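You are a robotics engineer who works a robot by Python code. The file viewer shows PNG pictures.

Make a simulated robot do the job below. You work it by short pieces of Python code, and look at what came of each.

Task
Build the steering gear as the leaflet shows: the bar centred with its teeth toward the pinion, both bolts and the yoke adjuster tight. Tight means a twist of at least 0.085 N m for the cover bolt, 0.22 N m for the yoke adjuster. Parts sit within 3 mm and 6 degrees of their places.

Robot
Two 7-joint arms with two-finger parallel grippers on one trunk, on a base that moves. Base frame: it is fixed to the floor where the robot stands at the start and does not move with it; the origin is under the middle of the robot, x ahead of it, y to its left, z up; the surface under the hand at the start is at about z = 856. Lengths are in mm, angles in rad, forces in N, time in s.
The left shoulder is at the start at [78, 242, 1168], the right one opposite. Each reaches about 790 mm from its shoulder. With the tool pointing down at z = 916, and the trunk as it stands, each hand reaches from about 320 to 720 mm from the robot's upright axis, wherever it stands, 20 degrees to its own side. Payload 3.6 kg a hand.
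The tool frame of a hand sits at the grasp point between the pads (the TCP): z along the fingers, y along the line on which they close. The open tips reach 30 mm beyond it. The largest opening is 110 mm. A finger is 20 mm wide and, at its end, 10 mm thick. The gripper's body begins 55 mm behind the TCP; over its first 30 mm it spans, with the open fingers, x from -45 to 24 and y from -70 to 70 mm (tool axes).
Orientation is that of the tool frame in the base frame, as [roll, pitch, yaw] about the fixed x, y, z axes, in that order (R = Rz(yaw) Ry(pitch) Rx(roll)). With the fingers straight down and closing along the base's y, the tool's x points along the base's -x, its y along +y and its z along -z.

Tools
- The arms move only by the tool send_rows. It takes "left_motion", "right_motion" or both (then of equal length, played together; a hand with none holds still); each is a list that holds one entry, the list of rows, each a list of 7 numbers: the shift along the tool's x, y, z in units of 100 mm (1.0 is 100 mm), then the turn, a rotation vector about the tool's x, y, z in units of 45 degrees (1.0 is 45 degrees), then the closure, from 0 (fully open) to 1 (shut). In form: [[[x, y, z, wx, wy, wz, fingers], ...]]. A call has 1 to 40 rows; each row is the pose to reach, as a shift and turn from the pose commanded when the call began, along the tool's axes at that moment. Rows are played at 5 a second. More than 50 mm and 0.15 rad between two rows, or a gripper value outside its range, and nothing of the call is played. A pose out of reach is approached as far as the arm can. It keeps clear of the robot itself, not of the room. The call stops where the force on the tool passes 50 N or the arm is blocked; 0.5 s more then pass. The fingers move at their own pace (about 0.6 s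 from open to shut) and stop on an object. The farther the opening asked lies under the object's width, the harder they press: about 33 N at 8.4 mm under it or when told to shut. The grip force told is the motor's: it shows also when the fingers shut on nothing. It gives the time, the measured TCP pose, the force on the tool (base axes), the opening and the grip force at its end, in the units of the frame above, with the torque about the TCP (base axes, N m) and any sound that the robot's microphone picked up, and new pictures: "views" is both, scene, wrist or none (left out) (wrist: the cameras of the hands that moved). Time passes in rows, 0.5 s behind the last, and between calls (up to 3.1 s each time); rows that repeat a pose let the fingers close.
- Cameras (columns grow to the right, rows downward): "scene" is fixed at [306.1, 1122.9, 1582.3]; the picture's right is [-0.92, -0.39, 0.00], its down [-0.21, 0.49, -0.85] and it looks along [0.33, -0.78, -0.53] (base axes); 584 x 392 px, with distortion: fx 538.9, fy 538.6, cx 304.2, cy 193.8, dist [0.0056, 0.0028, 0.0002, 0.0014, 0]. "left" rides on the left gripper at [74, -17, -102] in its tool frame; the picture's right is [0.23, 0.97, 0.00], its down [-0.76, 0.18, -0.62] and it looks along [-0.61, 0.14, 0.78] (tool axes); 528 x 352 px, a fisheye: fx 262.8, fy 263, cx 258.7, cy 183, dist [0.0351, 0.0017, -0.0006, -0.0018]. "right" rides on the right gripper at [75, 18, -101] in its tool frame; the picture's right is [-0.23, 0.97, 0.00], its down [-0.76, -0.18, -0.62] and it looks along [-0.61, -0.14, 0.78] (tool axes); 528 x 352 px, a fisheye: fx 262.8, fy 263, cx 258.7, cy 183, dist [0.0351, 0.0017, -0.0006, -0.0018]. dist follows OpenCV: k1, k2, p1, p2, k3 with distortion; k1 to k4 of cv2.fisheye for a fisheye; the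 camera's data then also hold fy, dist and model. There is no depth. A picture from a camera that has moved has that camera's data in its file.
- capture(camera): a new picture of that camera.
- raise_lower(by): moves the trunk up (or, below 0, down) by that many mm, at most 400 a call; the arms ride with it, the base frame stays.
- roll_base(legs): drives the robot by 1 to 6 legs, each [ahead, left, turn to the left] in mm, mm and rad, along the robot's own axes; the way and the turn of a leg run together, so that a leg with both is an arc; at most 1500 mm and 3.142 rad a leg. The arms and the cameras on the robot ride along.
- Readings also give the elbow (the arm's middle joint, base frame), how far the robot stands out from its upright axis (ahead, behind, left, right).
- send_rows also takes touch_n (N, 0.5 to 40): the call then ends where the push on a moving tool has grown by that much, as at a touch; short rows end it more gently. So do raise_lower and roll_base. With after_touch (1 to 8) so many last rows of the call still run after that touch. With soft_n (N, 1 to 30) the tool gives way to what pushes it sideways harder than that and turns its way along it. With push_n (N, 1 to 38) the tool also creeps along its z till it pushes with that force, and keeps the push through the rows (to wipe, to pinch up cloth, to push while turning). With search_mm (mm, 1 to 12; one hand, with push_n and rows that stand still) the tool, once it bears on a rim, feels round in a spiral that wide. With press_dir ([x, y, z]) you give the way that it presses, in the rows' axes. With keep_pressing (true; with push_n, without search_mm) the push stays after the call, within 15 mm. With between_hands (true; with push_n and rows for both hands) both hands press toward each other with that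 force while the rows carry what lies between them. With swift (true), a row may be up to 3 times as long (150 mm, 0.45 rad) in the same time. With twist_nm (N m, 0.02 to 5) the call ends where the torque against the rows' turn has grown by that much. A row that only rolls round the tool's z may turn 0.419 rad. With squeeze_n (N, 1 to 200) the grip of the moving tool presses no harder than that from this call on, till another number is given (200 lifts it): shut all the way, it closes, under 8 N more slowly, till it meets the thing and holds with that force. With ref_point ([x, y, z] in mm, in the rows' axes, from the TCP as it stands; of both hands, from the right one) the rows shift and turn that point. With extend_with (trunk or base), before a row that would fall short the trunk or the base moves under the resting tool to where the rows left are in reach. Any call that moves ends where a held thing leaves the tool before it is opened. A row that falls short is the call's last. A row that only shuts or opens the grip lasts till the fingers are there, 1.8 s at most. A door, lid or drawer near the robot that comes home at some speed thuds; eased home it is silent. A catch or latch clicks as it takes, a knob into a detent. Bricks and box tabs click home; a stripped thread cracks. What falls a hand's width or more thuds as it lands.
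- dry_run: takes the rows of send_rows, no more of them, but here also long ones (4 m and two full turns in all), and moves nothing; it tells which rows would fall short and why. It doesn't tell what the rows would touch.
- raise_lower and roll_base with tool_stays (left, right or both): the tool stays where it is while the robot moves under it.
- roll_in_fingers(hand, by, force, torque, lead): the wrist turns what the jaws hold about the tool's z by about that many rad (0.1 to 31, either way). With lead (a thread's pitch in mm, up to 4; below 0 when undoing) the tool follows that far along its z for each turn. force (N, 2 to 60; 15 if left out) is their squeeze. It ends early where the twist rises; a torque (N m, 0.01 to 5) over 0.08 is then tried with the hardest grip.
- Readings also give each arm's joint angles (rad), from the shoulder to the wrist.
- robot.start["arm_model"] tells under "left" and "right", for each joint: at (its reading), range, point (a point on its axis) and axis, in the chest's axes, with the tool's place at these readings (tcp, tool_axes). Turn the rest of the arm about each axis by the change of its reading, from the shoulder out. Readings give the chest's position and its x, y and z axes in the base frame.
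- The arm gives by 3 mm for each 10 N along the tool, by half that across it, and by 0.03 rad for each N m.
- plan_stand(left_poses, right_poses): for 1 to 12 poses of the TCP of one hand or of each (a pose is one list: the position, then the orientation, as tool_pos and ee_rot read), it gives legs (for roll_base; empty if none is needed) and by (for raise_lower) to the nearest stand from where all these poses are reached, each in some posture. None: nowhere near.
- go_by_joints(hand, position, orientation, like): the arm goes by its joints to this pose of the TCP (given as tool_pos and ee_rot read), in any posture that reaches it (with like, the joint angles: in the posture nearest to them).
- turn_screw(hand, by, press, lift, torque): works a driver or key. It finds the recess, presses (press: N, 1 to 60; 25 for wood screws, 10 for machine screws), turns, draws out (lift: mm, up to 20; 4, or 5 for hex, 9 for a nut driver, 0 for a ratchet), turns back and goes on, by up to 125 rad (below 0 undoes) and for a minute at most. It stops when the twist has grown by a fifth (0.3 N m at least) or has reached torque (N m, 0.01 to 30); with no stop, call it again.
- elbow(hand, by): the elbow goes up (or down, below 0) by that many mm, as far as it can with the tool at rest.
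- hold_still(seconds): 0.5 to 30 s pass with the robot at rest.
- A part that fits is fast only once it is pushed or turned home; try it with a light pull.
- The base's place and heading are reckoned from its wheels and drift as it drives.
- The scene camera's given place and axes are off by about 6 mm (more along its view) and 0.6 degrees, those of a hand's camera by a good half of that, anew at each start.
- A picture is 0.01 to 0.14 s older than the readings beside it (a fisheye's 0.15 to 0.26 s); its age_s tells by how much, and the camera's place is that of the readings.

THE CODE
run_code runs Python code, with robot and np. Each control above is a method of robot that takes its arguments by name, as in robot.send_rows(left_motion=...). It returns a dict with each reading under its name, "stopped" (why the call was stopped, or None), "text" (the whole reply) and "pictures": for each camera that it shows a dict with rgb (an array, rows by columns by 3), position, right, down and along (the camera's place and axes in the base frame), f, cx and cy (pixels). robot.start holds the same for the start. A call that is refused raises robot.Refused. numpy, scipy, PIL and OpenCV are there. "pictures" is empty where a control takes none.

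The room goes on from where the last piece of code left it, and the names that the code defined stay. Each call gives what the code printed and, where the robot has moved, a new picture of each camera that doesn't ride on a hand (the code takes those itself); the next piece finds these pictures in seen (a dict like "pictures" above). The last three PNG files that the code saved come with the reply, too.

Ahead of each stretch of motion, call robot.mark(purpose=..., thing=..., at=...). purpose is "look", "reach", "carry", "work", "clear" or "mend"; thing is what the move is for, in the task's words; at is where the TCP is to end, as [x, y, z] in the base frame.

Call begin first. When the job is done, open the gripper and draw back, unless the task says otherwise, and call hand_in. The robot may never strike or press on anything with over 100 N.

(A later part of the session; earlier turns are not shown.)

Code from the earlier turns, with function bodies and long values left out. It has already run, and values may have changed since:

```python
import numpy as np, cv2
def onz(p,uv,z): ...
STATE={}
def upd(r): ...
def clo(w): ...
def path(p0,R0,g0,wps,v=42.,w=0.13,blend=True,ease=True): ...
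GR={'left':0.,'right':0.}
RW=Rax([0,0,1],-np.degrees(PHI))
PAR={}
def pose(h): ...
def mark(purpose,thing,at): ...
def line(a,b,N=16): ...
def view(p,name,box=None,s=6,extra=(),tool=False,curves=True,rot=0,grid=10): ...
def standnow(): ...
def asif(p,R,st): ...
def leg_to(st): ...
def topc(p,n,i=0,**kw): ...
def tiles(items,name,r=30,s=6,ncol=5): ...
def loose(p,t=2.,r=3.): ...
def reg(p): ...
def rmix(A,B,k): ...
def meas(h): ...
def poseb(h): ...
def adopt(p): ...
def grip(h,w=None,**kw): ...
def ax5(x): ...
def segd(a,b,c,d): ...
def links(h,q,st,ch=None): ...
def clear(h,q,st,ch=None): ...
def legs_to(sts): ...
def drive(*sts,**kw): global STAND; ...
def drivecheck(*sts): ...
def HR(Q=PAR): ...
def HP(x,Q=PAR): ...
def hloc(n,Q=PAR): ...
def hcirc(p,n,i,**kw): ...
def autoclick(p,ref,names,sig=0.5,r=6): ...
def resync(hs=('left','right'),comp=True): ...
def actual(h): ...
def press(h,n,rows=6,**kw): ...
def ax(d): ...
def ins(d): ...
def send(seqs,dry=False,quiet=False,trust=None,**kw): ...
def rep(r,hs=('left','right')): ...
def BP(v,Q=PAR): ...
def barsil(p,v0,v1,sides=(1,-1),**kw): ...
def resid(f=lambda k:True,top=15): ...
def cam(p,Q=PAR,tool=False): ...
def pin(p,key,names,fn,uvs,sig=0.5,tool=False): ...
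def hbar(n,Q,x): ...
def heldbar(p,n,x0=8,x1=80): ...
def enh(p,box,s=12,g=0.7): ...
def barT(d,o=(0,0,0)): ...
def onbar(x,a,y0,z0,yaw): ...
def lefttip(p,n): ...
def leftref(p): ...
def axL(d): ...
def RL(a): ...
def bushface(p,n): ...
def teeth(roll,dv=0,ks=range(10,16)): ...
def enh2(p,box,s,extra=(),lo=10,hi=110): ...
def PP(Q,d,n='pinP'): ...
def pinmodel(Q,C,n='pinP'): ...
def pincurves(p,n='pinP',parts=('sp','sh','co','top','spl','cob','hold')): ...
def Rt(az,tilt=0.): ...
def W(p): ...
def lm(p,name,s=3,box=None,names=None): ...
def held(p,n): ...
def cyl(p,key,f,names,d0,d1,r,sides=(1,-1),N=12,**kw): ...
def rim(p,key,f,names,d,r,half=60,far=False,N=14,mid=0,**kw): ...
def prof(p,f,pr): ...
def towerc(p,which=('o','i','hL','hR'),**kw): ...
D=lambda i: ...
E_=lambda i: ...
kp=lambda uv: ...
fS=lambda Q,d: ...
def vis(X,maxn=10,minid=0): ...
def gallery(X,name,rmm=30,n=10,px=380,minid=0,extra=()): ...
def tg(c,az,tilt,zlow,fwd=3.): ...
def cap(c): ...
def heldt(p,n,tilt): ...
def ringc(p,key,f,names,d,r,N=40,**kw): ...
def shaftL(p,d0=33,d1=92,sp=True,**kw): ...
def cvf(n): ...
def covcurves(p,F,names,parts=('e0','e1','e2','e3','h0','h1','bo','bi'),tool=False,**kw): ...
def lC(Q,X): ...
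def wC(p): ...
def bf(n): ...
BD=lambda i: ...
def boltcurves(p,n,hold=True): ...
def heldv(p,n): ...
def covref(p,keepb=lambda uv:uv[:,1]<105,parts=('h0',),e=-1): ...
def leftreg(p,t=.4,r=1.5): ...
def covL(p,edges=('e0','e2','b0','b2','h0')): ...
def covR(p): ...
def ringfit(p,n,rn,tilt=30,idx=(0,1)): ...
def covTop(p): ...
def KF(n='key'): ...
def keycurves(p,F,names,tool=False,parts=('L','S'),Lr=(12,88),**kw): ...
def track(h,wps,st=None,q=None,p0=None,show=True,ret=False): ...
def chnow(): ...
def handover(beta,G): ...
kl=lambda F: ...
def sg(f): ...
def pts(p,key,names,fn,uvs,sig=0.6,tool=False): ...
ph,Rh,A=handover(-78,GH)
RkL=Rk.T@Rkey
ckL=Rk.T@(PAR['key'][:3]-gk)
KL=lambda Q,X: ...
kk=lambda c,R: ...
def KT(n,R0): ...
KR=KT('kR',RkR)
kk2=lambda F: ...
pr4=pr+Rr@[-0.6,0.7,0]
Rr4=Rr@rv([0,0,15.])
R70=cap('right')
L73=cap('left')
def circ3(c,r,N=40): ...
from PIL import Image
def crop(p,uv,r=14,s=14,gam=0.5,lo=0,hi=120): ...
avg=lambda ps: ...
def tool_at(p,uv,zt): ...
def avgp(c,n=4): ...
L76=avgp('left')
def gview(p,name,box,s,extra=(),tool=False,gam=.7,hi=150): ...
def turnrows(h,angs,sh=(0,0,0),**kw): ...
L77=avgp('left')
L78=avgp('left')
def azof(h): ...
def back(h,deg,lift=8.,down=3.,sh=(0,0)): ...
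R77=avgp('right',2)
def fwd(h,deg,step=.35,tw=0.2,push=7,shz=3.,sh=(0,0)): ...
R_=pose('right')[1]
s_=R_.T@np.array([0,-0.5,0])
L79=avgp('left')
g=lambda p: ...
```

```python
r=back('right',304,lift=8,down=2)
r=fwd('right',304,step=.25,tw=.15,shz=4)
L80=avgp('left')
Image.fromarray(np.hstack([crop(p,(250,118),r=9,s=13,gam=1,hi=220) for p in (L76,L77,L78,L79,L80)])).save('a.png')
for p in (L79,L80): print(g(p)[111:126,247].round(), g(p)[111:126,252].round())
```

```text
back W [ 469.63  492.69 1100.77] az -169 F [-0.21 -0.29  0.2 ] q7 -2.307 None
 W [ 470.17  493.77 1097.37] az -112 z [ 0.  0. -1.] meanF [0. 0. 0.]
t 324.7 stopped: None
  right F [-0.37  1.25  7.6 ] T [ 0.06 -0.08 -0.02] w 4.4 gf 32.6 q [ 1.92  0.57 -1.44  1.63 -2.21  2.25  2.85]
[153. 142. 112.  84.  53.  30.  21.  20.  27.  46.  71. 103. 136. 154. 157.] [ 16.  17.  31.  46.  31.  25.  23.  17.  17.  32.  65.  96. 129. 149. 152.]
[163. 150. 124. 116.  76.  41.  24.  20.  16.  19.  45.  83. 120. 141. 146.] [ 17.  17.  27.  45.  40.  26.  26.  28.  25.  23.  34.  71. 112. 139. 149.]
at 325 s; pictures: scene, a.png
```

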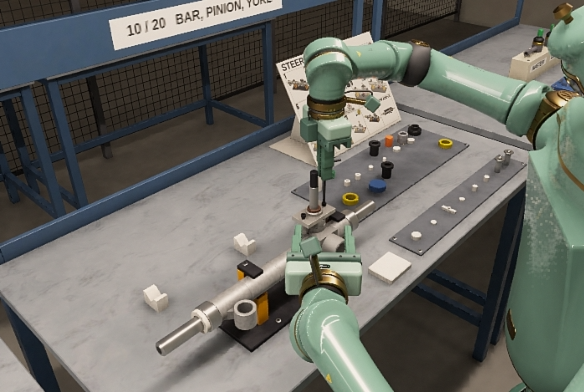

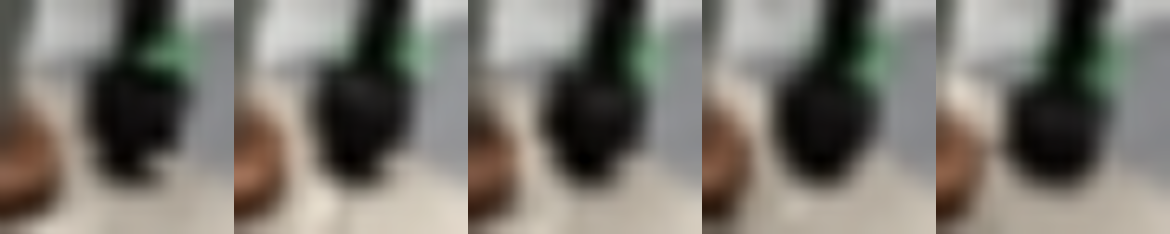

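```python
r=back('right',183,lift=8.5,down=2.5)
r=fwd('right',186,step=.18,tw=.15,shz=4)
L81=avgp('left')
Image.fromarray(np.hstack([crop(p,(250,118),r=9,s=13,gam=1,hi=220) for p in (L77,L78,L79,L80,L81)])).save('a.png')
```

```text
back W [ 469.58  493.64 1100.17] az 70 F [ 0.59  0.97 -0.3 ] q7 -0.215 None
 W [ 469.52  492.97 1097.57] az -116 z [ 0.  0. -1.] meanF [0. 0. 0.]
t 331.9 stopped: None
  right F [0.26 2.13 6.4 ] T [ 0.13 -0.07  0.04] w 4.4 gf 33.2 q [ 1.92  0.57 -1.44  1.63 -2.2   2.23  2.92]
at 332 s; pictures: scene, a.png
```

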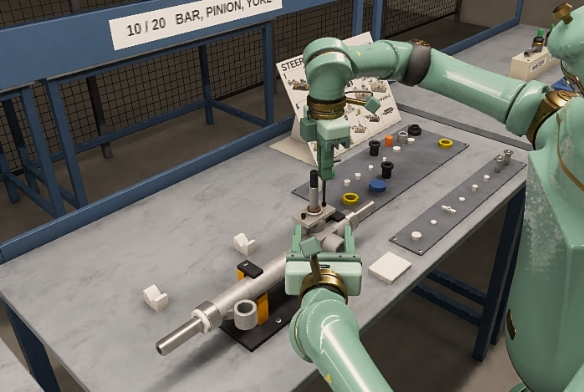

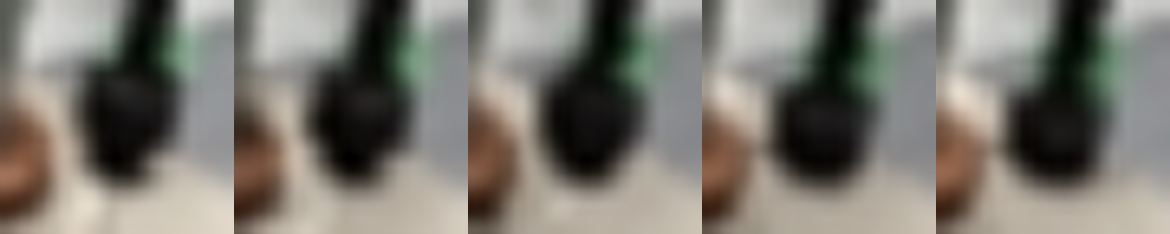

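```python
def latcorr(h,k=0.3):
    F=RW@np.array(STATE[h+'_force']);d=np.clip(k*F*[1,1,0],-.7,.7);return (pose(h)[1].T@d)[:2]
for k in range(3):
    r=back('right',183,lift=8.5,down=2.5,sh=latcorr('right'))
    r=fwd('right',183,step=.15,tw=.15,shz=4)
    if r['stopped']: break
L82=avgp('left')
Image.fromarray(np.hstack([crop(p,(250,118),r=9,s=13,gam=1,hi=220) for p in (L78,L79,L80,L81,L82)])).save('a.png')
```

```text
back W [ 470.23  493.9  1098.97] az 68 F [-0.29  0.21 -0.9 ] q7 -0.164 None
 W [ 469.67  494.76 1095.77] az -116 z [ 0. -0. -1.] meanF [0. 0. 0.]
t 339.6 stopped: None
  right F [1.25 1.22 7.5 ] T [ 0.01 -0.11 -0.01] w 4.4 gf 32.8 q [ 1.93  0.57 -1.46  1.63 -2.18  2.22  2.93]
 back W [ 468.81  493.66 1100.27] az 68 F [ 0.83  0.63 -0.4 ] q7 -0.161 None
 W [ 469.37  492.81 1095.97] az -81 z [ 0. -0. -1.] meanF [0. 0. 0.]
t 346.9 stopped: stopped in row 21 (right hand): the torque grew by the amount asked; the commanded pose is now the measured one
  right F [-0.05 -0.44  1.7 ] T [-0.06  0.04  0.02] w 4.5 gf 32.8 q [ 1.99  0.57 -1.54  1.63 -2.09  2.14  2.37]
at 347 s; pictures: scene, a.png
```

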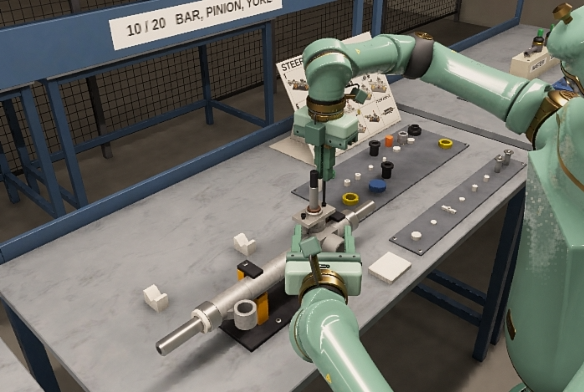

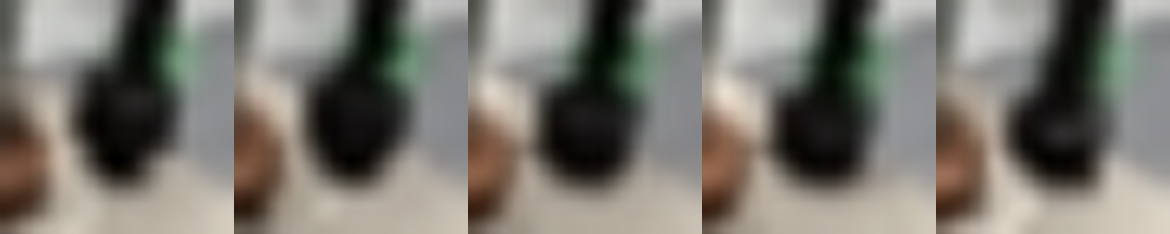

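```python
az0=azof('right')
r=turnrows('right',list(np.arange(1,11)*0.025),push_n=7,twist_nm=0.16)
print(azof('right')-az0)
R78=avgp('right',2);gview(R78,'a.png',(212,82,292,180),9,extra=kk2(KR),tool=True)
```

```text
W [ 469.07  492.48 1095.97] az -84 z [ 0.01  0.   -1.  ] meanF [0. 0. 0.]
t 348.1 stopped: stopped in row 4 (right hand): the torque grew by the amount asked; the commanded pose is now the measured one
  right F [ 0.8  -0.13  1.3 ] T [-0.06  0.02  0.06] w 4.5 gf 32.9 q [ 1.98  0.58 -1.53  1.64 -2.1   2.14  2.42]
-2.9793486349627614
at 348 s; pictures: scene, a.png
```

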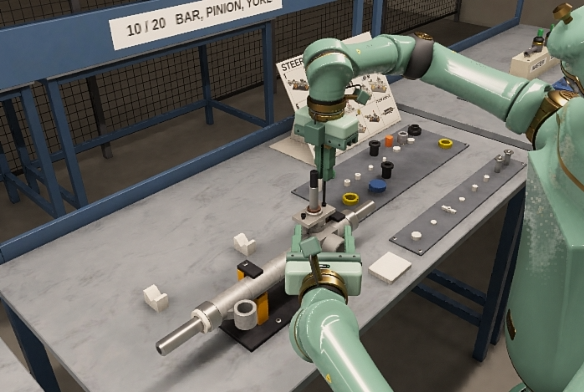

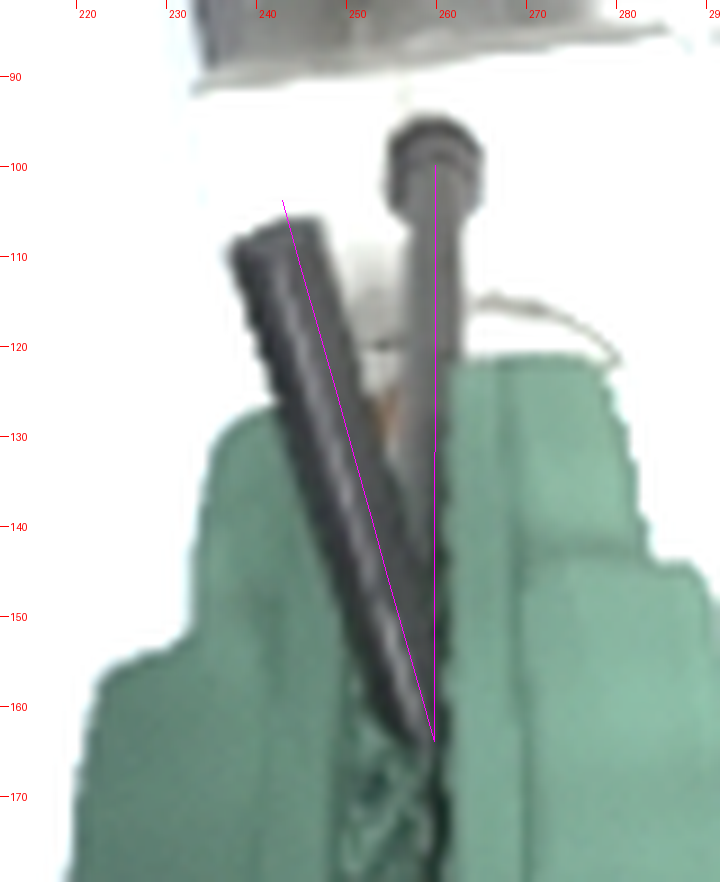

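```python
pr,Rr=pose('right');az0=azof('right')
cS=np.array([469.3,523.6]);pL=np.array([468.9,553.9,1106.5])
seq=[(pr+[0,0,7],Rr,1.),(pr+[0,0,15],Rr,1.)]
n=14
for k in range(1,n+1):
    t=k/n;s=t*t*(3-2*t)*.6+t*.4;a=np.radians(-90-180*s);rad=30.5+9*np.sin(np.pi*s)
    seq.append((np.array([cS[0]+rad*np.cos(a),cS[1]+rad*np.sin(a),1113+3*np.sin(np.pi*s)]),Rt(az0+(220-az0)*t,0),1.))
seq+=[(pL+[0,0,2],Rt(220,0),1.),(pL,Rt(220,0),1.),(pL,Rt(220,0),1.)]
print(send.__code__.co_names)
# rows with an unwrapped turn about the tool axis
def rows_unwrap(h,seq,azs):
    p0,R0=pose(h);a0=np.degrees(np.arctan2(R0[1,0],R0[0,0]));out=[]
    from scipy.spatial.transform import Rotation as Ro
    for (p,R,g),az in zip(seq,azs):
        d=R0.T@(p-p0);w=Ro.from_matrix(R0.T@R).as_rotvec();want=-np.radians(az-a0)
        th=np.linalg.norm(w)
        if th>1e-6:
            ax=w/th;c=[ax*(th+2*np.pi*m) for m in(-1,0,1)];w=min(c,key=lambda x:abs(x[2]-want))
        out.append([*(d/100),*(w/(np.pi/4)),g])
    return out
azs=[az0]*2+[az0+(220-az0)*k/n for k in range(1,n+1)]+[220]*3
rows=rows_unwrap('right',seq,azs);print(np.round(rows,2)[::3])
print(robot.dry_run(right_motion=[rows])['text'][:400])
```

```text
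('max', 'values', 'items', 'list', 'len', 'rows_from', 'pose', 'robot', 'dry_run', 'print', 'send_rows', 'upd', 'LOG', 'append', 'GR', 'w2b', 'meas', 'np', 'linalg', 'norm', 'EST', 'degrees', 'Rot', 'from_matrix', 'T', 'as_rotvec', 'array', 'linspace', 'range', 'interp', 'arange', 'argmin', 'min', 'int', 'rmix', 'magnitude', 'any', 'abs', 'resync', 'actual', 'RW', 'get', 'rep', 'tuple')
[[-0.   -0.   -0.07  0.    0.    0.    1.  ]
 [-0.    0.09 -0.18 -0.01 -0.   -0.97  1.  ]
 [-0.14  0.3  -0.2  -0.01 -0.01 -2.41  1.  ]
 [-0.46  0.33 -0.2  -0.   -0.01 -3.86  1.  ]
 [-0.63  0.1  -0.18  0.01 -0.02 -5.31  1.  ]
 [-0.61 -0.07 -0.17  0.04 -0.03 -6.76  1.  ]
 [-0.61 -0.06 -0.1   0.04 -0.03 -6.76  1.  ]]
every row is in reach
at 348 s; pictures: scene
```

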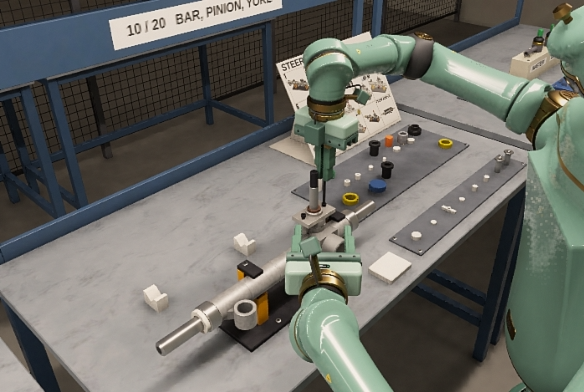

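```python
mark('carry','hex key',pL)
r=robot.send_rows(right_motion=[rows],swift=True);upd(r);resync(('right',));rep(r,('right',));print(actual('right'),azof('right'))
R79=avgp('right');L83=avgp('left')
gview(R79,'a.png',(243,82,277,116),26,extra=[circ3([0,0,92.7],2.7),circ3([0,0,96.2],4.9)],tool=True,gam=.8,hi=220)
gview(L83,'b.png',(195,102,229,136),26,gam=.8,hi=220)
```

```text
t 352.0 stopped: None
  right F [ 0.17  0.39 -0.2 ] T [ 0.   -0.01  0.01] w 4.4 gf 33.7 q [ 2.21  0.34 -1.88  1.37 -1.69  1.85 -2.86]
(array([ 470.  ,  554.43, 1106.84]), array([[-0.77, -0.64,  0.  ],
       [-0.64,  0.77,  0.  ],
       [-0.  ,  0.  , -1.  ]])) -140.1627183120924
at 352 s; pictures: scene, a.png, b.png
```

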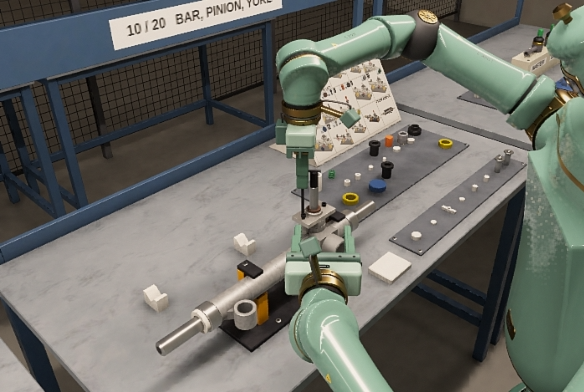

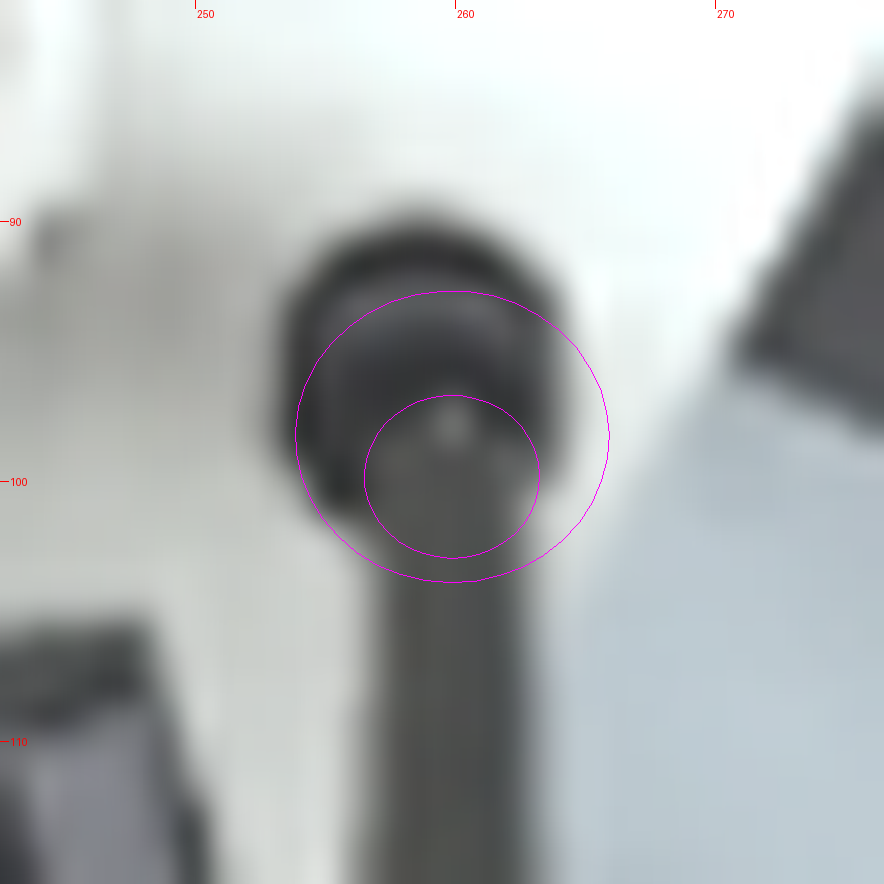

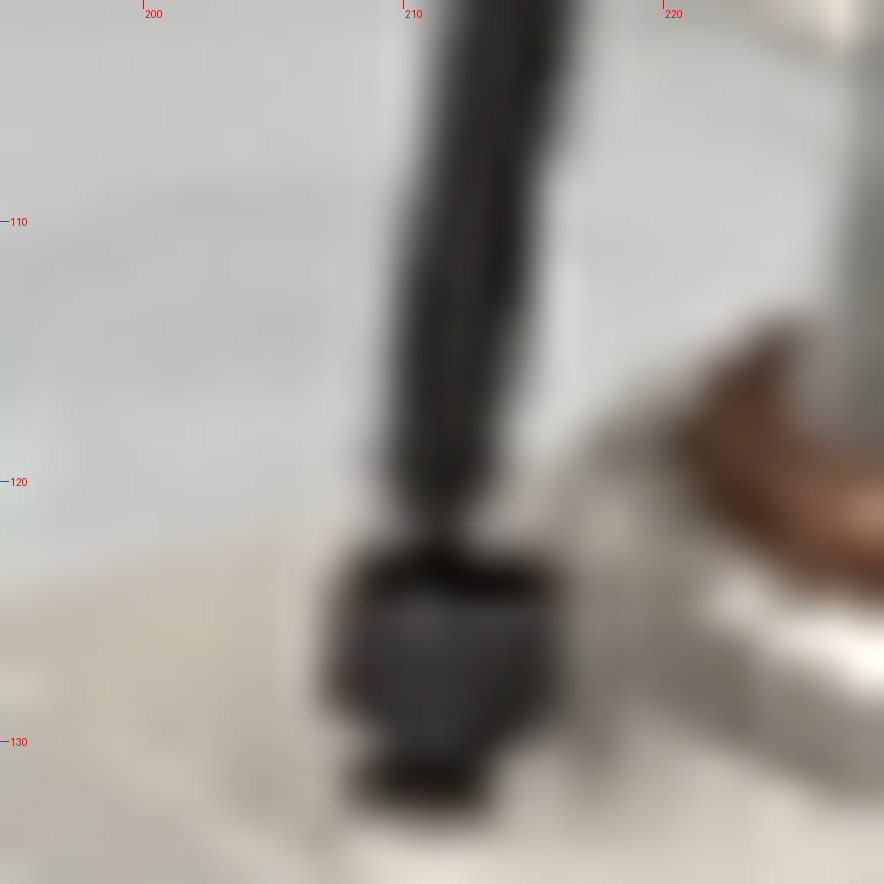

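```python
print(onz(cam(R79,PAR,True),(258.6,97.2),96.2))
mark('work','cover bolt',pL-[0,0,10])
a=np.radians(300);an=[0,0,0,.15,.3,.45,.6,.75,.9,1.05]+list(1.05+(a-1.05)*np.arange(1,13)/12)
r=turnrows('right',an,sh=(1.1,-0.8,1.5),push_n=7,twist_nm=0.2)
R80=avgp('right',2);L84=avgp('left')
gview(R80,'a.png',(243,82,277,116),16,extra=[circ3([0,0,92.7],2.7),circ3([0,0,89.3],4.9)],tool=True,gam=.8,hi=220)
gview(L84,'b.png',(195,102,229,136),16,gam=.8,hi=220)
```

```text
[ 1.21 -0.8  96.2 ]
 W [ 468.99  553.18 1101.04] az -80 z [-0.  0. -1.] meanF [0. 0. 0.]
t 356.9 stopped: None
  right F [ 1.18 -0.3   5.8 ] T [-0.01 -0.05 -0.01] w 4.4 gf 32.8 q [ 2.03  0.37 -1.61  1.38 -2.02  2.08  2.32]
at 357 s; pictures: scene, a.png, b.png
```

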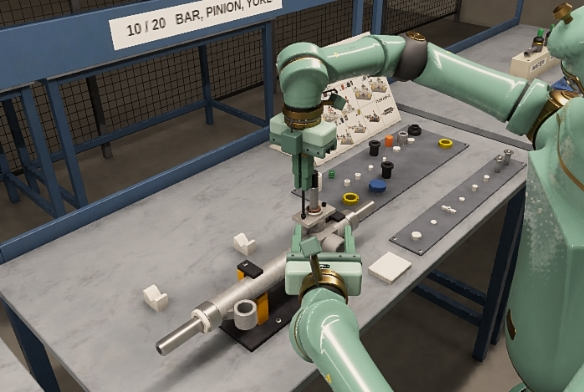

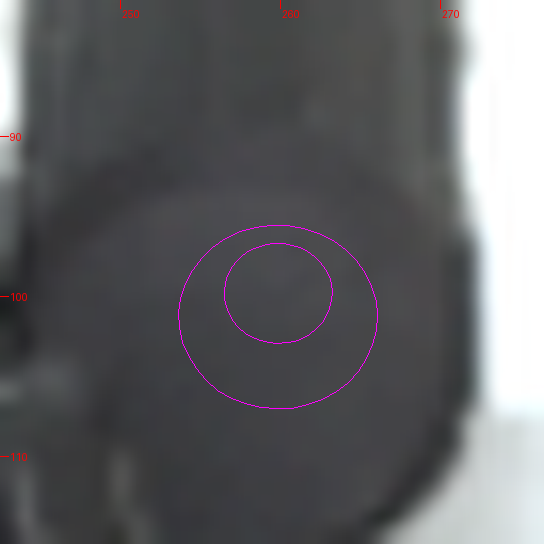

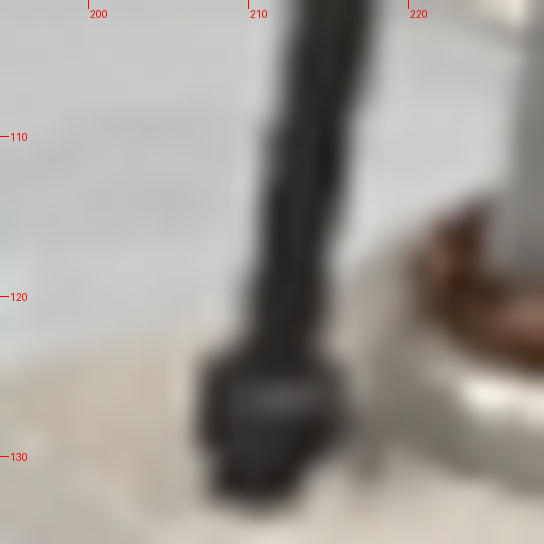

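```python
Ls=[L83,L84]
for k in range(2):
    r=back('right',303,lift=8.5,down=2.5,sh=latcorr('right'))
    r=fwd('right',302,step=.33,tw=.15,shz=4)
    Ls.append(avgp('left'))
    if r['stopped']: break
Image.fromarray(np.hstack([crop(p,(212,126),r=10,s=13,gam=1,hi=220) for p in Ls])).save('a.png')
```

```text
back W [ 469.89  552.24 1105.64] az -137 F [ 0.73 -0.79 -1.4 ] q7 -2.906 None
 W [ 469.88  553.64 1101.14] az -79 z [-0.    0.01 -1.  ] meanF [0. 0. 0.]
t 365.0 stopped: None
  right F [-0.93  1.04  4.1 ] T [ 0.04  0.05 -0.03] w 4.4 gf 33.2 q [ 2.05  0.38 -1.65  1.4  -1.97  2.03  2.32]
 back W [ 469.83  554.58 1104.14] az -136 F [ 0.07 -0.19  0.2 ] q7 -2.932 None
 W [ 468.63  555.18 1100.54] az -78 z [-0. -0. -1.] meanF [0. 0. 0.]
t 373.1 stopped: None
  right F [ 0.11 -1.14  5.1 ] T [-0.05 -0.02  0.02] w 4.4 gf 33.5 q [ 2.06  0.37 -1.68  1.38 -1.94  2.02  2.3 ]
at 373 s; pictures: scene, a.png
```

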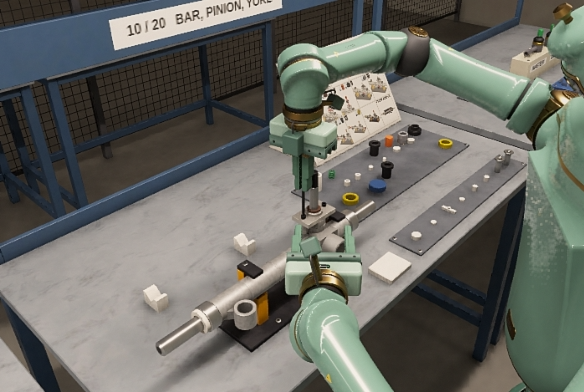

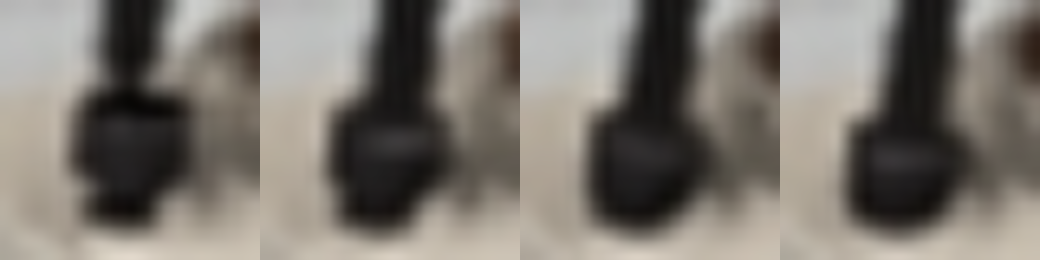

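```python
def fingers(p,R,w=4.4,zt=31.5):
    o=[]
    for s in(1,-1):
        a,b=s*w/2,s*(w/2+10)
        o.append(p+np.array([[-10,a,zt],[10,a,zt],[10,b,zt],[-10,b,zt],[-10,a,zt]])@R.T)
    o.append(p+line([0,0,32],[0,0,92.7],5)@R.T);o.append(p+line([0,0,2],[31.5,0,2],5)@R.T)
    return o
pa,Ra=actual('right')
gview(Ls[-1],'a.png',(195,20,265,140),8,extra=fingers(pa,Ra),gam=.8,hi=220)
gview(L80,'b.png',(225,20,295,140),8,extra=fingers(np.array([470.17,493.77,1097.37]),Rt(-112,0)),gam=.8,hi=220)
gview(L83,'c.png',(195,20,265,140),8,extra=fingers(np.array([470.,554.43,1106.84]),Rt(220,0)),gam=.8,hi=220)
```

```text
at 373 s; pictures: a.png, b.png, c.png
```

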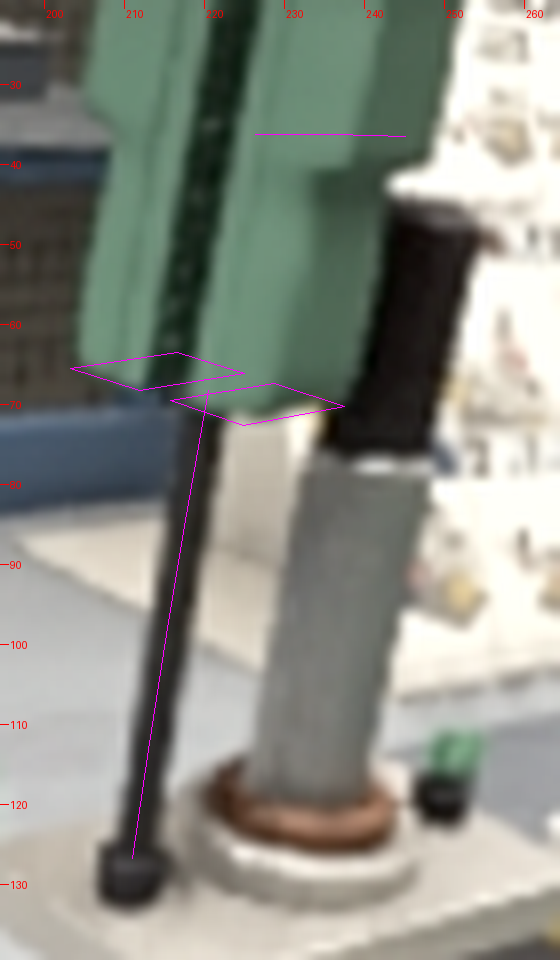

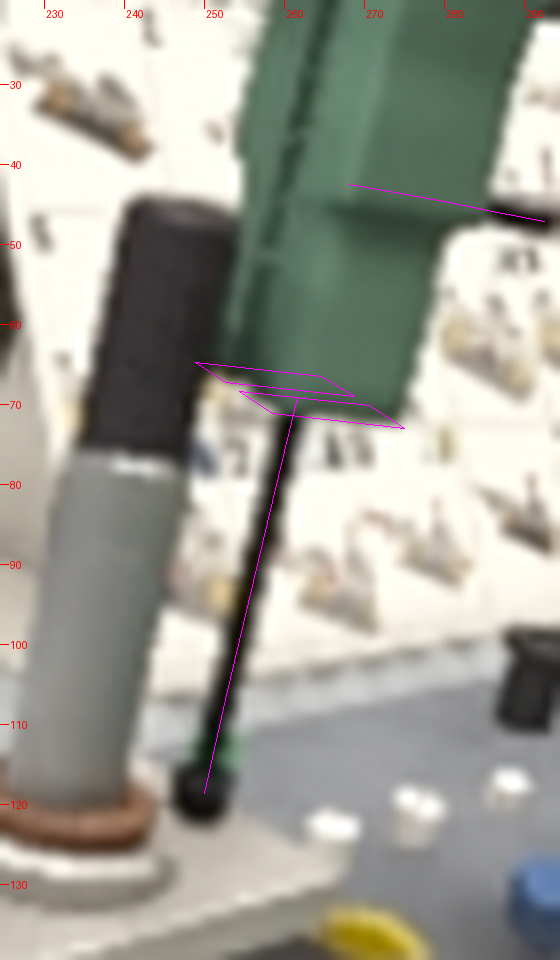

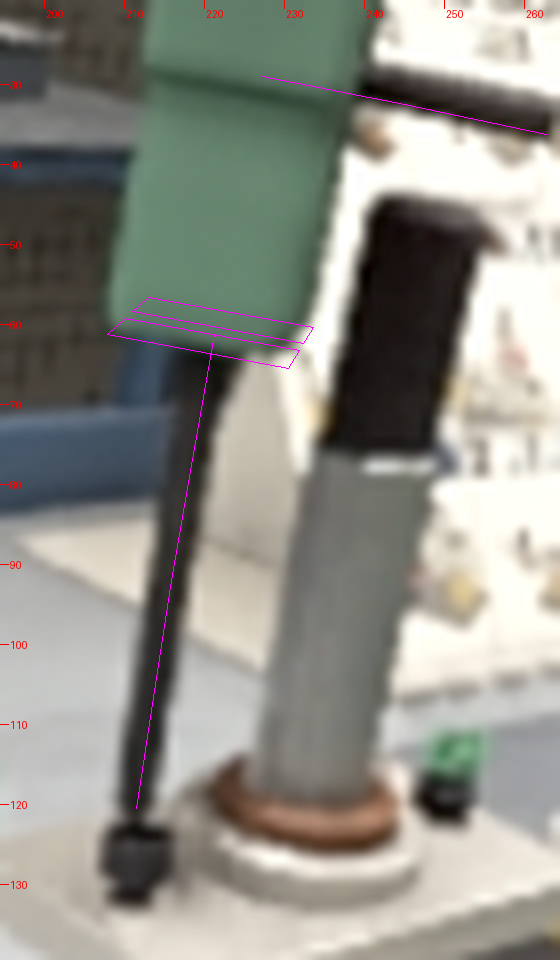

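```python
r=back('right',272,lift=8.5,down=2.5,sh=latcorr('right'))
r=fwd('right',252,step=.18,tw=.15,shz=4,push=8)
Ls.append(avgp('left'))
Image.fromarray(np.hstack([crop(p,(212,126),r=10,s=11,gam=1,hi=220) for p in Ls])).save('a.png')
```

```text
back W [ 468.16  555.   1102.74] az -166 F [-0.9  -0.45 -1.  ] q7 -2.395 None
 W [ 468.99  553.72 1096.04] az -58 z [ 0. -0. -1.] meanF [0. 0. 0.]
t 382.7 stopped: None
  right F [0.72 0.91 6.8 ] T [-0.02  0.02  0.02] w 4.4 gf 33.2 q [ 2.08  0.37 -1.71  1.39 -1.91  1.98  1.98]
at 383 s; pictures: scene, a.png
```

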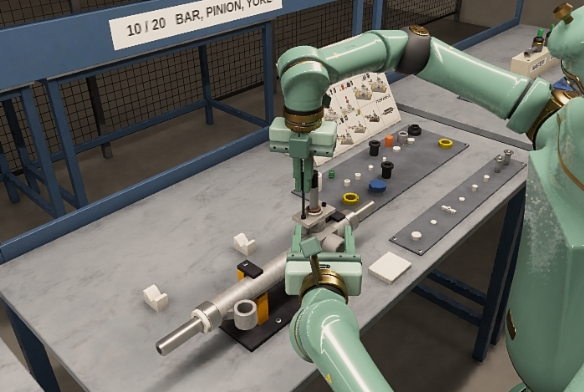

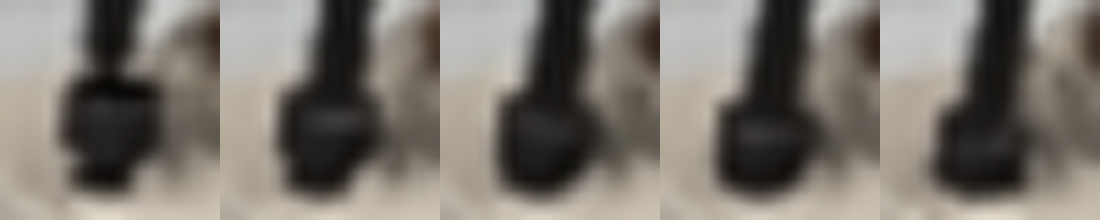

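```python
r=back('right',243,lift=9,down=3,sh=latcorr('right'))
r=fwd('right',243,step=.13,tw=.15,shz=4,push=7)
if r['stopped']:
    az0=azof('right')
    r=turnrows('right',list(np.arange(1,11)*0.025),push_n=7,twist_nm=0.16);print(azof('right')-az0)
Ls.append(avgp('left'))
Image.fromarray(np.hstack([crop(p,(212,126),r=10,s=10,gam=1,hi=220) for p in Ls[1:]])).save('a.png')
```

```text
back W [ 468.56  553.44 1099.74] az -175 F [-0.75 -0.28  0.2 ] q7 -2.231 None
 W [ 469.67  554.74 1094.84] az -58 z [ 0. -0. -1.] meanF [0. 0. 0.]
t 393.3 stopped: None
  right F [-0.65 -0.25  6.1 ] T [-0.07  0.04 -0.03] w 4.4 gf 32.7 q [ 2.08  0.37 -1.72  1.39 -1.9   1.98  1.98]
at 393 s; pictures: scene, a.png
```

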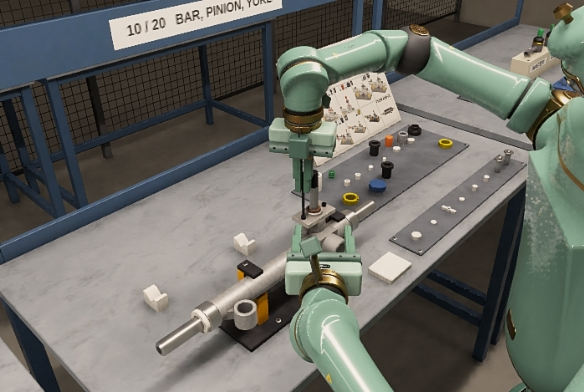

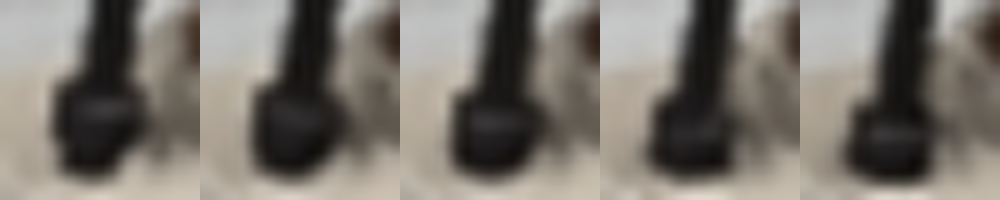

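```python
r=back('right',183,lift=9,down=3,sh=latcorr('right'))
r=fwd('right',180,step=.12,tw=.15,shz=4,push=7)
if r['stopped']:
    az0=azof('right')
    r=turnrows('right',list(np.arange(1,11)*0.025),push_n=7,twist_nm=0.16);print(azof('right')-az0)
Ls.append(avgp('left'))
Image.fromarray(np.hstack([crop(p,(212,126),r=10,s=10,gam=1,hi=220) for p in Ls[2:]])).save('a.png')
```

```text
back W [ 468.05  554.74 1098.74] az 125 F [-0.71 -0.38  0.6 ] q7 -1.182 None
 W [ 468.85  554.63 1096.14] az 40 z [ 0. -0. -1.] meanF [0. 0. 0.]
t 399.7 stopped: stopped in row 16 (right hand): the torque grew by the amount asked; the commanded pose is now the measured one
  right F [-1.24 -0.68  1.6 ] T [-0.06  0.03  0.03] w 4.5 gf 33.1 q [ 2.15  0.36 -1.82  1.39 -1.78  1.88  0.3 ]
 W [ 468.74  554.37 1096.04] az 36 z [ 0.01  0.   -1.  ] meanF [0. 0. 0.]
t 401.0 stopped: stopped in row 4 (right hand): the torque grew by the amount asked; the commanded pose is now the measured one
  right F [ 0.09 -1.36  1.5 ] T [-0.06  0.03  0.11] w 4.5 gf 32.6 q [ 2.15  0.36 -1.82  1.4  -1.78  1.88  0.36]
-3.0941208998569394
at 401 s; pictures: scene, a.png
```

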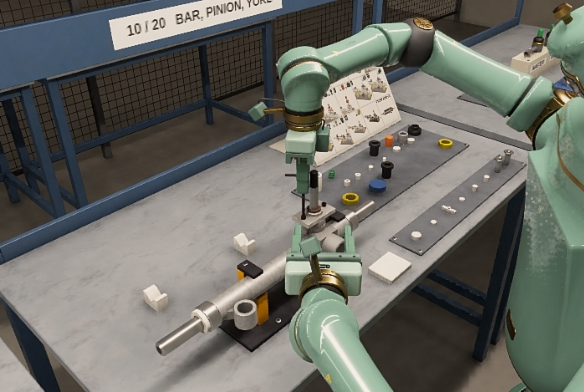

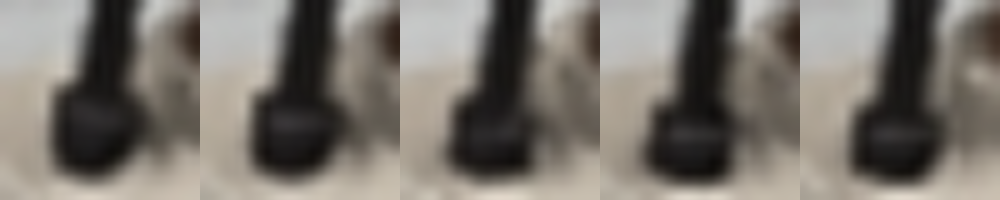

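```python
pr,Rr=pose('right');Rq=Rt(39,0)
pR=np.array([469.6,493.4,1102.])
seq=[(pr+[0,0,7],Rr,1.),(pr+[0,0,13],Rq,1.)]
n=7
for k in range(1,n+1):
    t=k/n;s=t*t*(3-2*t)*.6+t*.4;a=np.radians(90+180*s);rad=30.5+8*np.sin(np.pi*s)
    seq.append((np.array([cS[0]+rad*np.cos(a),cS[1]+rad*np.sin(a),1109+3*np.sin(np.pi*s)]),Rq,1.))
seq+=[(pR+[0,0,1],Rq,1.),(pR,Rq,1.),(pR,Rq,1.)]
mark('carry','hex key',pR)
r=send({'right':seq})
R81=avgp('right');L85=avgp('left')
gview(R81,'a.png',(243,82,277,116),22,extra=[circ3([0,0,92.7],2.7),circ3([0,0,95.4],4.9)],tool=True,gam=.8,hi=220)
gview(L85,'b.png',(235,98,269,132),22,gam=.8,hi=220)
```

```text
[right] read [ 469.5   493.29 1100.67] est [ 469.59  493.39 1101.87] miss [-0.1  -0.11 -1.33] [-0.01 -0.06 -0.57] F [ 0.09  0.04 -0.1 ]
t 403.5 stopped: None
  right F [ 0.09  0.04 -0.1 ] T [-0.02  0.02 -0.02] w 4.5 gf 33.0 q [ 2.2   0.55 -1.82  1.62 -1.79  1.9   0.35]
at 404 s; pictures: scene, a.png, b.png
```

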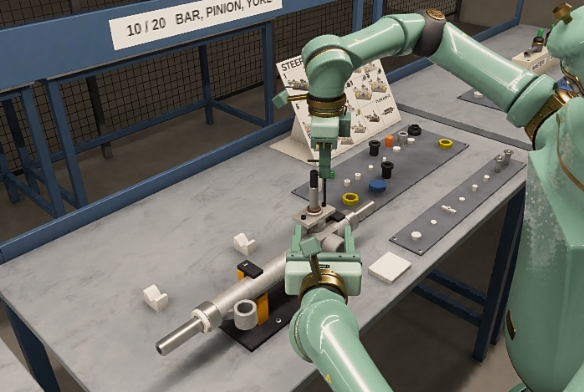

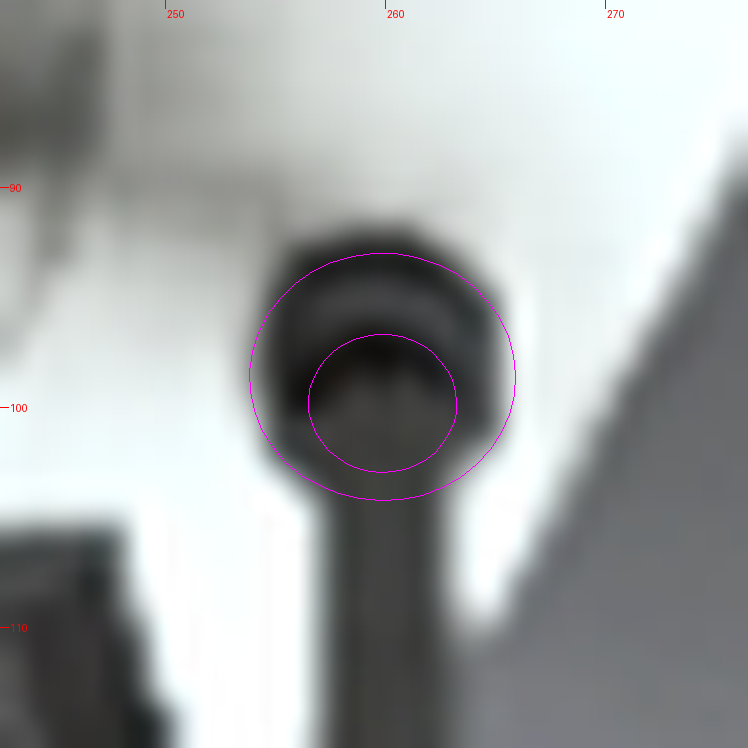

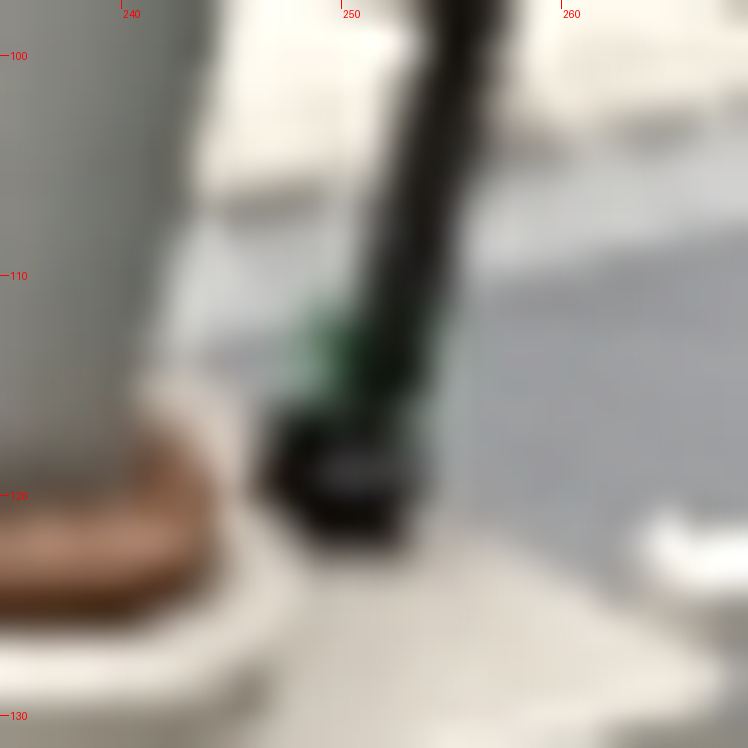

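```python
mark('work','cover bolt',pR-[0,0,6])
r=turnrows('right',[0,0,0,0]+list(np.arange(1,26)*0.05),sh=(0.9,0,2.),push_n=7,twist_nm=0.16)
```

```text
W [ 469.62  494.09 1095.57] az 35 z [ 0. -0. -1.] meanF [0. 0. 0.]
t 405.4 stopped: stopped in row 7 (right hand): the torque grew by the amount asked; the commanded pose is now the measured one
  right F [-1.16 -0.33  1.9 ] T [-0.04  0.04  0.05] w 4.5 gf 32.7 q [ 2.18  0.56 -1.82  1.63 -1.8   1.88  0.43]
at 405 s; pictures: scene
```

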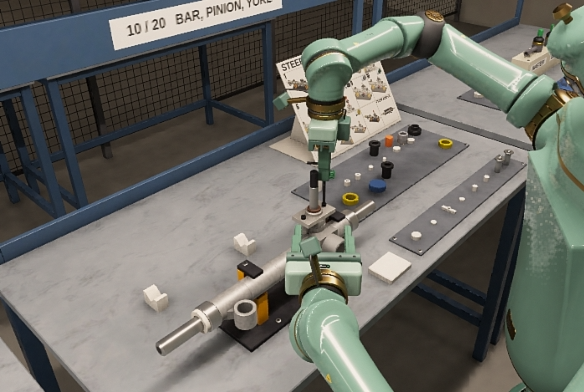

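```python
pr,Rr=pose('right');pl,Rl=pose('left')
wr=[(pr+[0,0,14],Rr,1.),(pr+[-6,-25,24],Rr,1.),(pr4,Rr4,1.)]
sr=[(pr+[0,0,7],Rr,1.)]+path(pr+[0,0,7],Rr,1.,wr,36,.13)
wl=[(ph+Rh@[0,0,-70],Rh,clo(32)),(ph,Rh,clo(26))]
sl=path(pl,Rl,GR['left'],wl,40,.13)
sl=[(pl,Rl,GR['left'])]*2+sl+[sl[-1]];print(len(sl),len(sr))
sr=sr+[sr[-1]]*(len(sl)-len(sr))
mark('carry','hex key',pr4)
r=send({'left':sl,'right':sr})
R82=cap('right');L86=cap('left')
KLf=lambda Q,X:ckL+np.array(X,float)@RkL.T
view(L86,'a.png',(200,40,340,200),5,extra=kk2(KLf),tool=True,curves=False)
view(R82,'b.png',(180,70,310,180),6,curves=False)
view(R70,'c.png',(180,70,310,180),6,curves=False)
```

```text
12 8
  [left] read [ 379.76  357.87 1042.91] est [ 379.95  358.23 1042.34] miss [-0.28 -0.51  0.81] [-0.15  0.03  0.03] F [-0.61  0.2   0.2 ]
  [right] read [ 385.91  329.36 1119.37] est [ 385.04  329.94 1119.48] miss [ 1.22 -0.85 -0.16] [ 0.24 -0.21  0.32] F [-0.05  0.41 -0.1 ]
t 408.2 stopped: None
  left F [-0.61  0.2   0.2 ] T [-0.01  0.02  0.  ] w 26.0 gf 0.1 q [ 1.18  0.07 -1.27  1.6   2.35 -0.78  2.26]
  right F [-0.05  0.41 -0.1 ] T [0.   0.02 0.05] w 4.5 gf 32.9 q [ 2.36  1.05 -1.71  2.29 -1.77  2.05  0.98]
at 408 s; pictures: scene, a.png, b.png, c.png
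```

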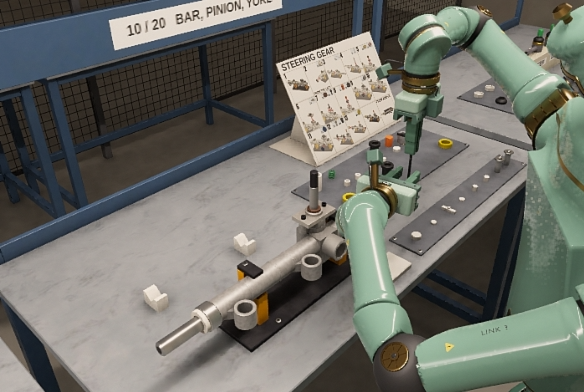

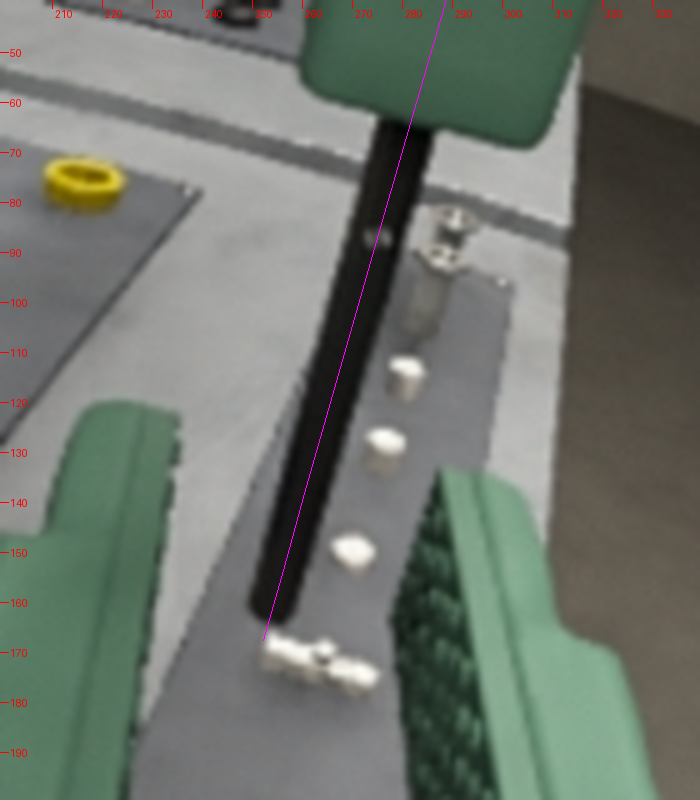

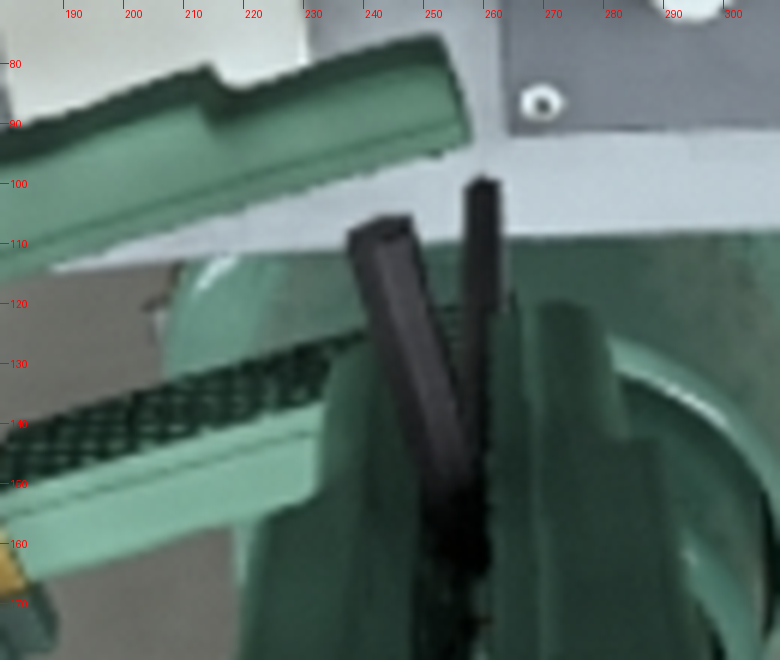

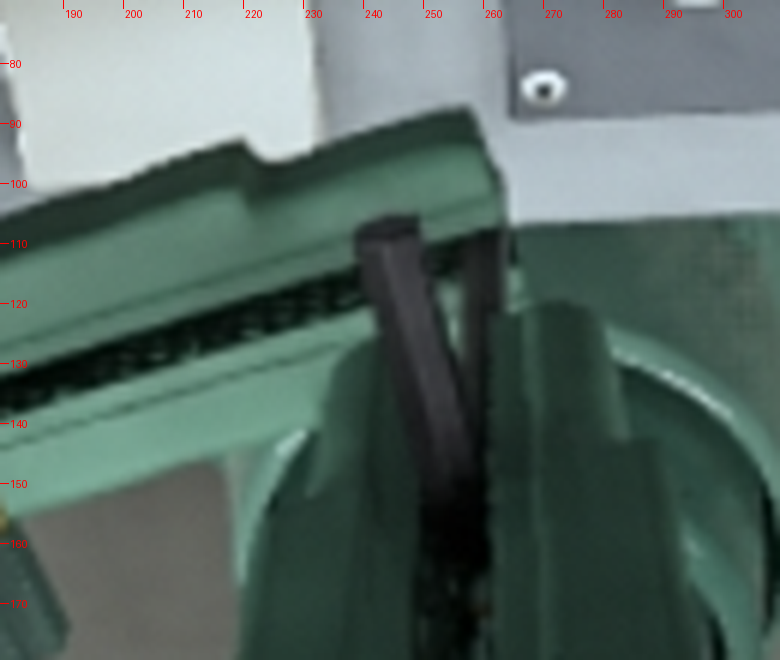

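```python
pl,Rl=pose('left');pl2=pl+Rl@[0.8,0,1.5]
mark('reach','hex key',pl2)
r=send({'left':[(pl2,Rl,clo(16)),(pl2,Rl,1.),(pl2,Rl,1.)]},squeeze_n=200)
L87=cap('left');view(L87,'a.png',(200,40,340,200),5,extra=kk2(KLf),tool=True,curves=False)
print([k for k in PAR if 'dust' in k.lower()],PAR['dust'],PAR['orange'],PAR['yoke'])
gallery(PAR['dust'],'b.png',32,8)
```

```text
[left] read [ 380.2   356.75 1042.9 ] est [ 380.27  356.71 1042.99] miss [-0.07  0.05 -0.1 ] [-0.17 -0.01 -0.1 ] F [-1.02  0.93 -0.31]
t 409.0 stopped: None
  left F [-1.06  1.1  -0.4 ] T [-0.07 -0.04  0.01] w 4.4 gf 33.0 q [ 1.18  0.07 -1.27  1.59  2.35 -0.78  2.26]
['dust'] [ 681.16 -173.13  879.26] [691.58 -49.74 882.14] [673.81 -95.23 883.53]
at 409 s; pictures: scene, a.png, b.png
```

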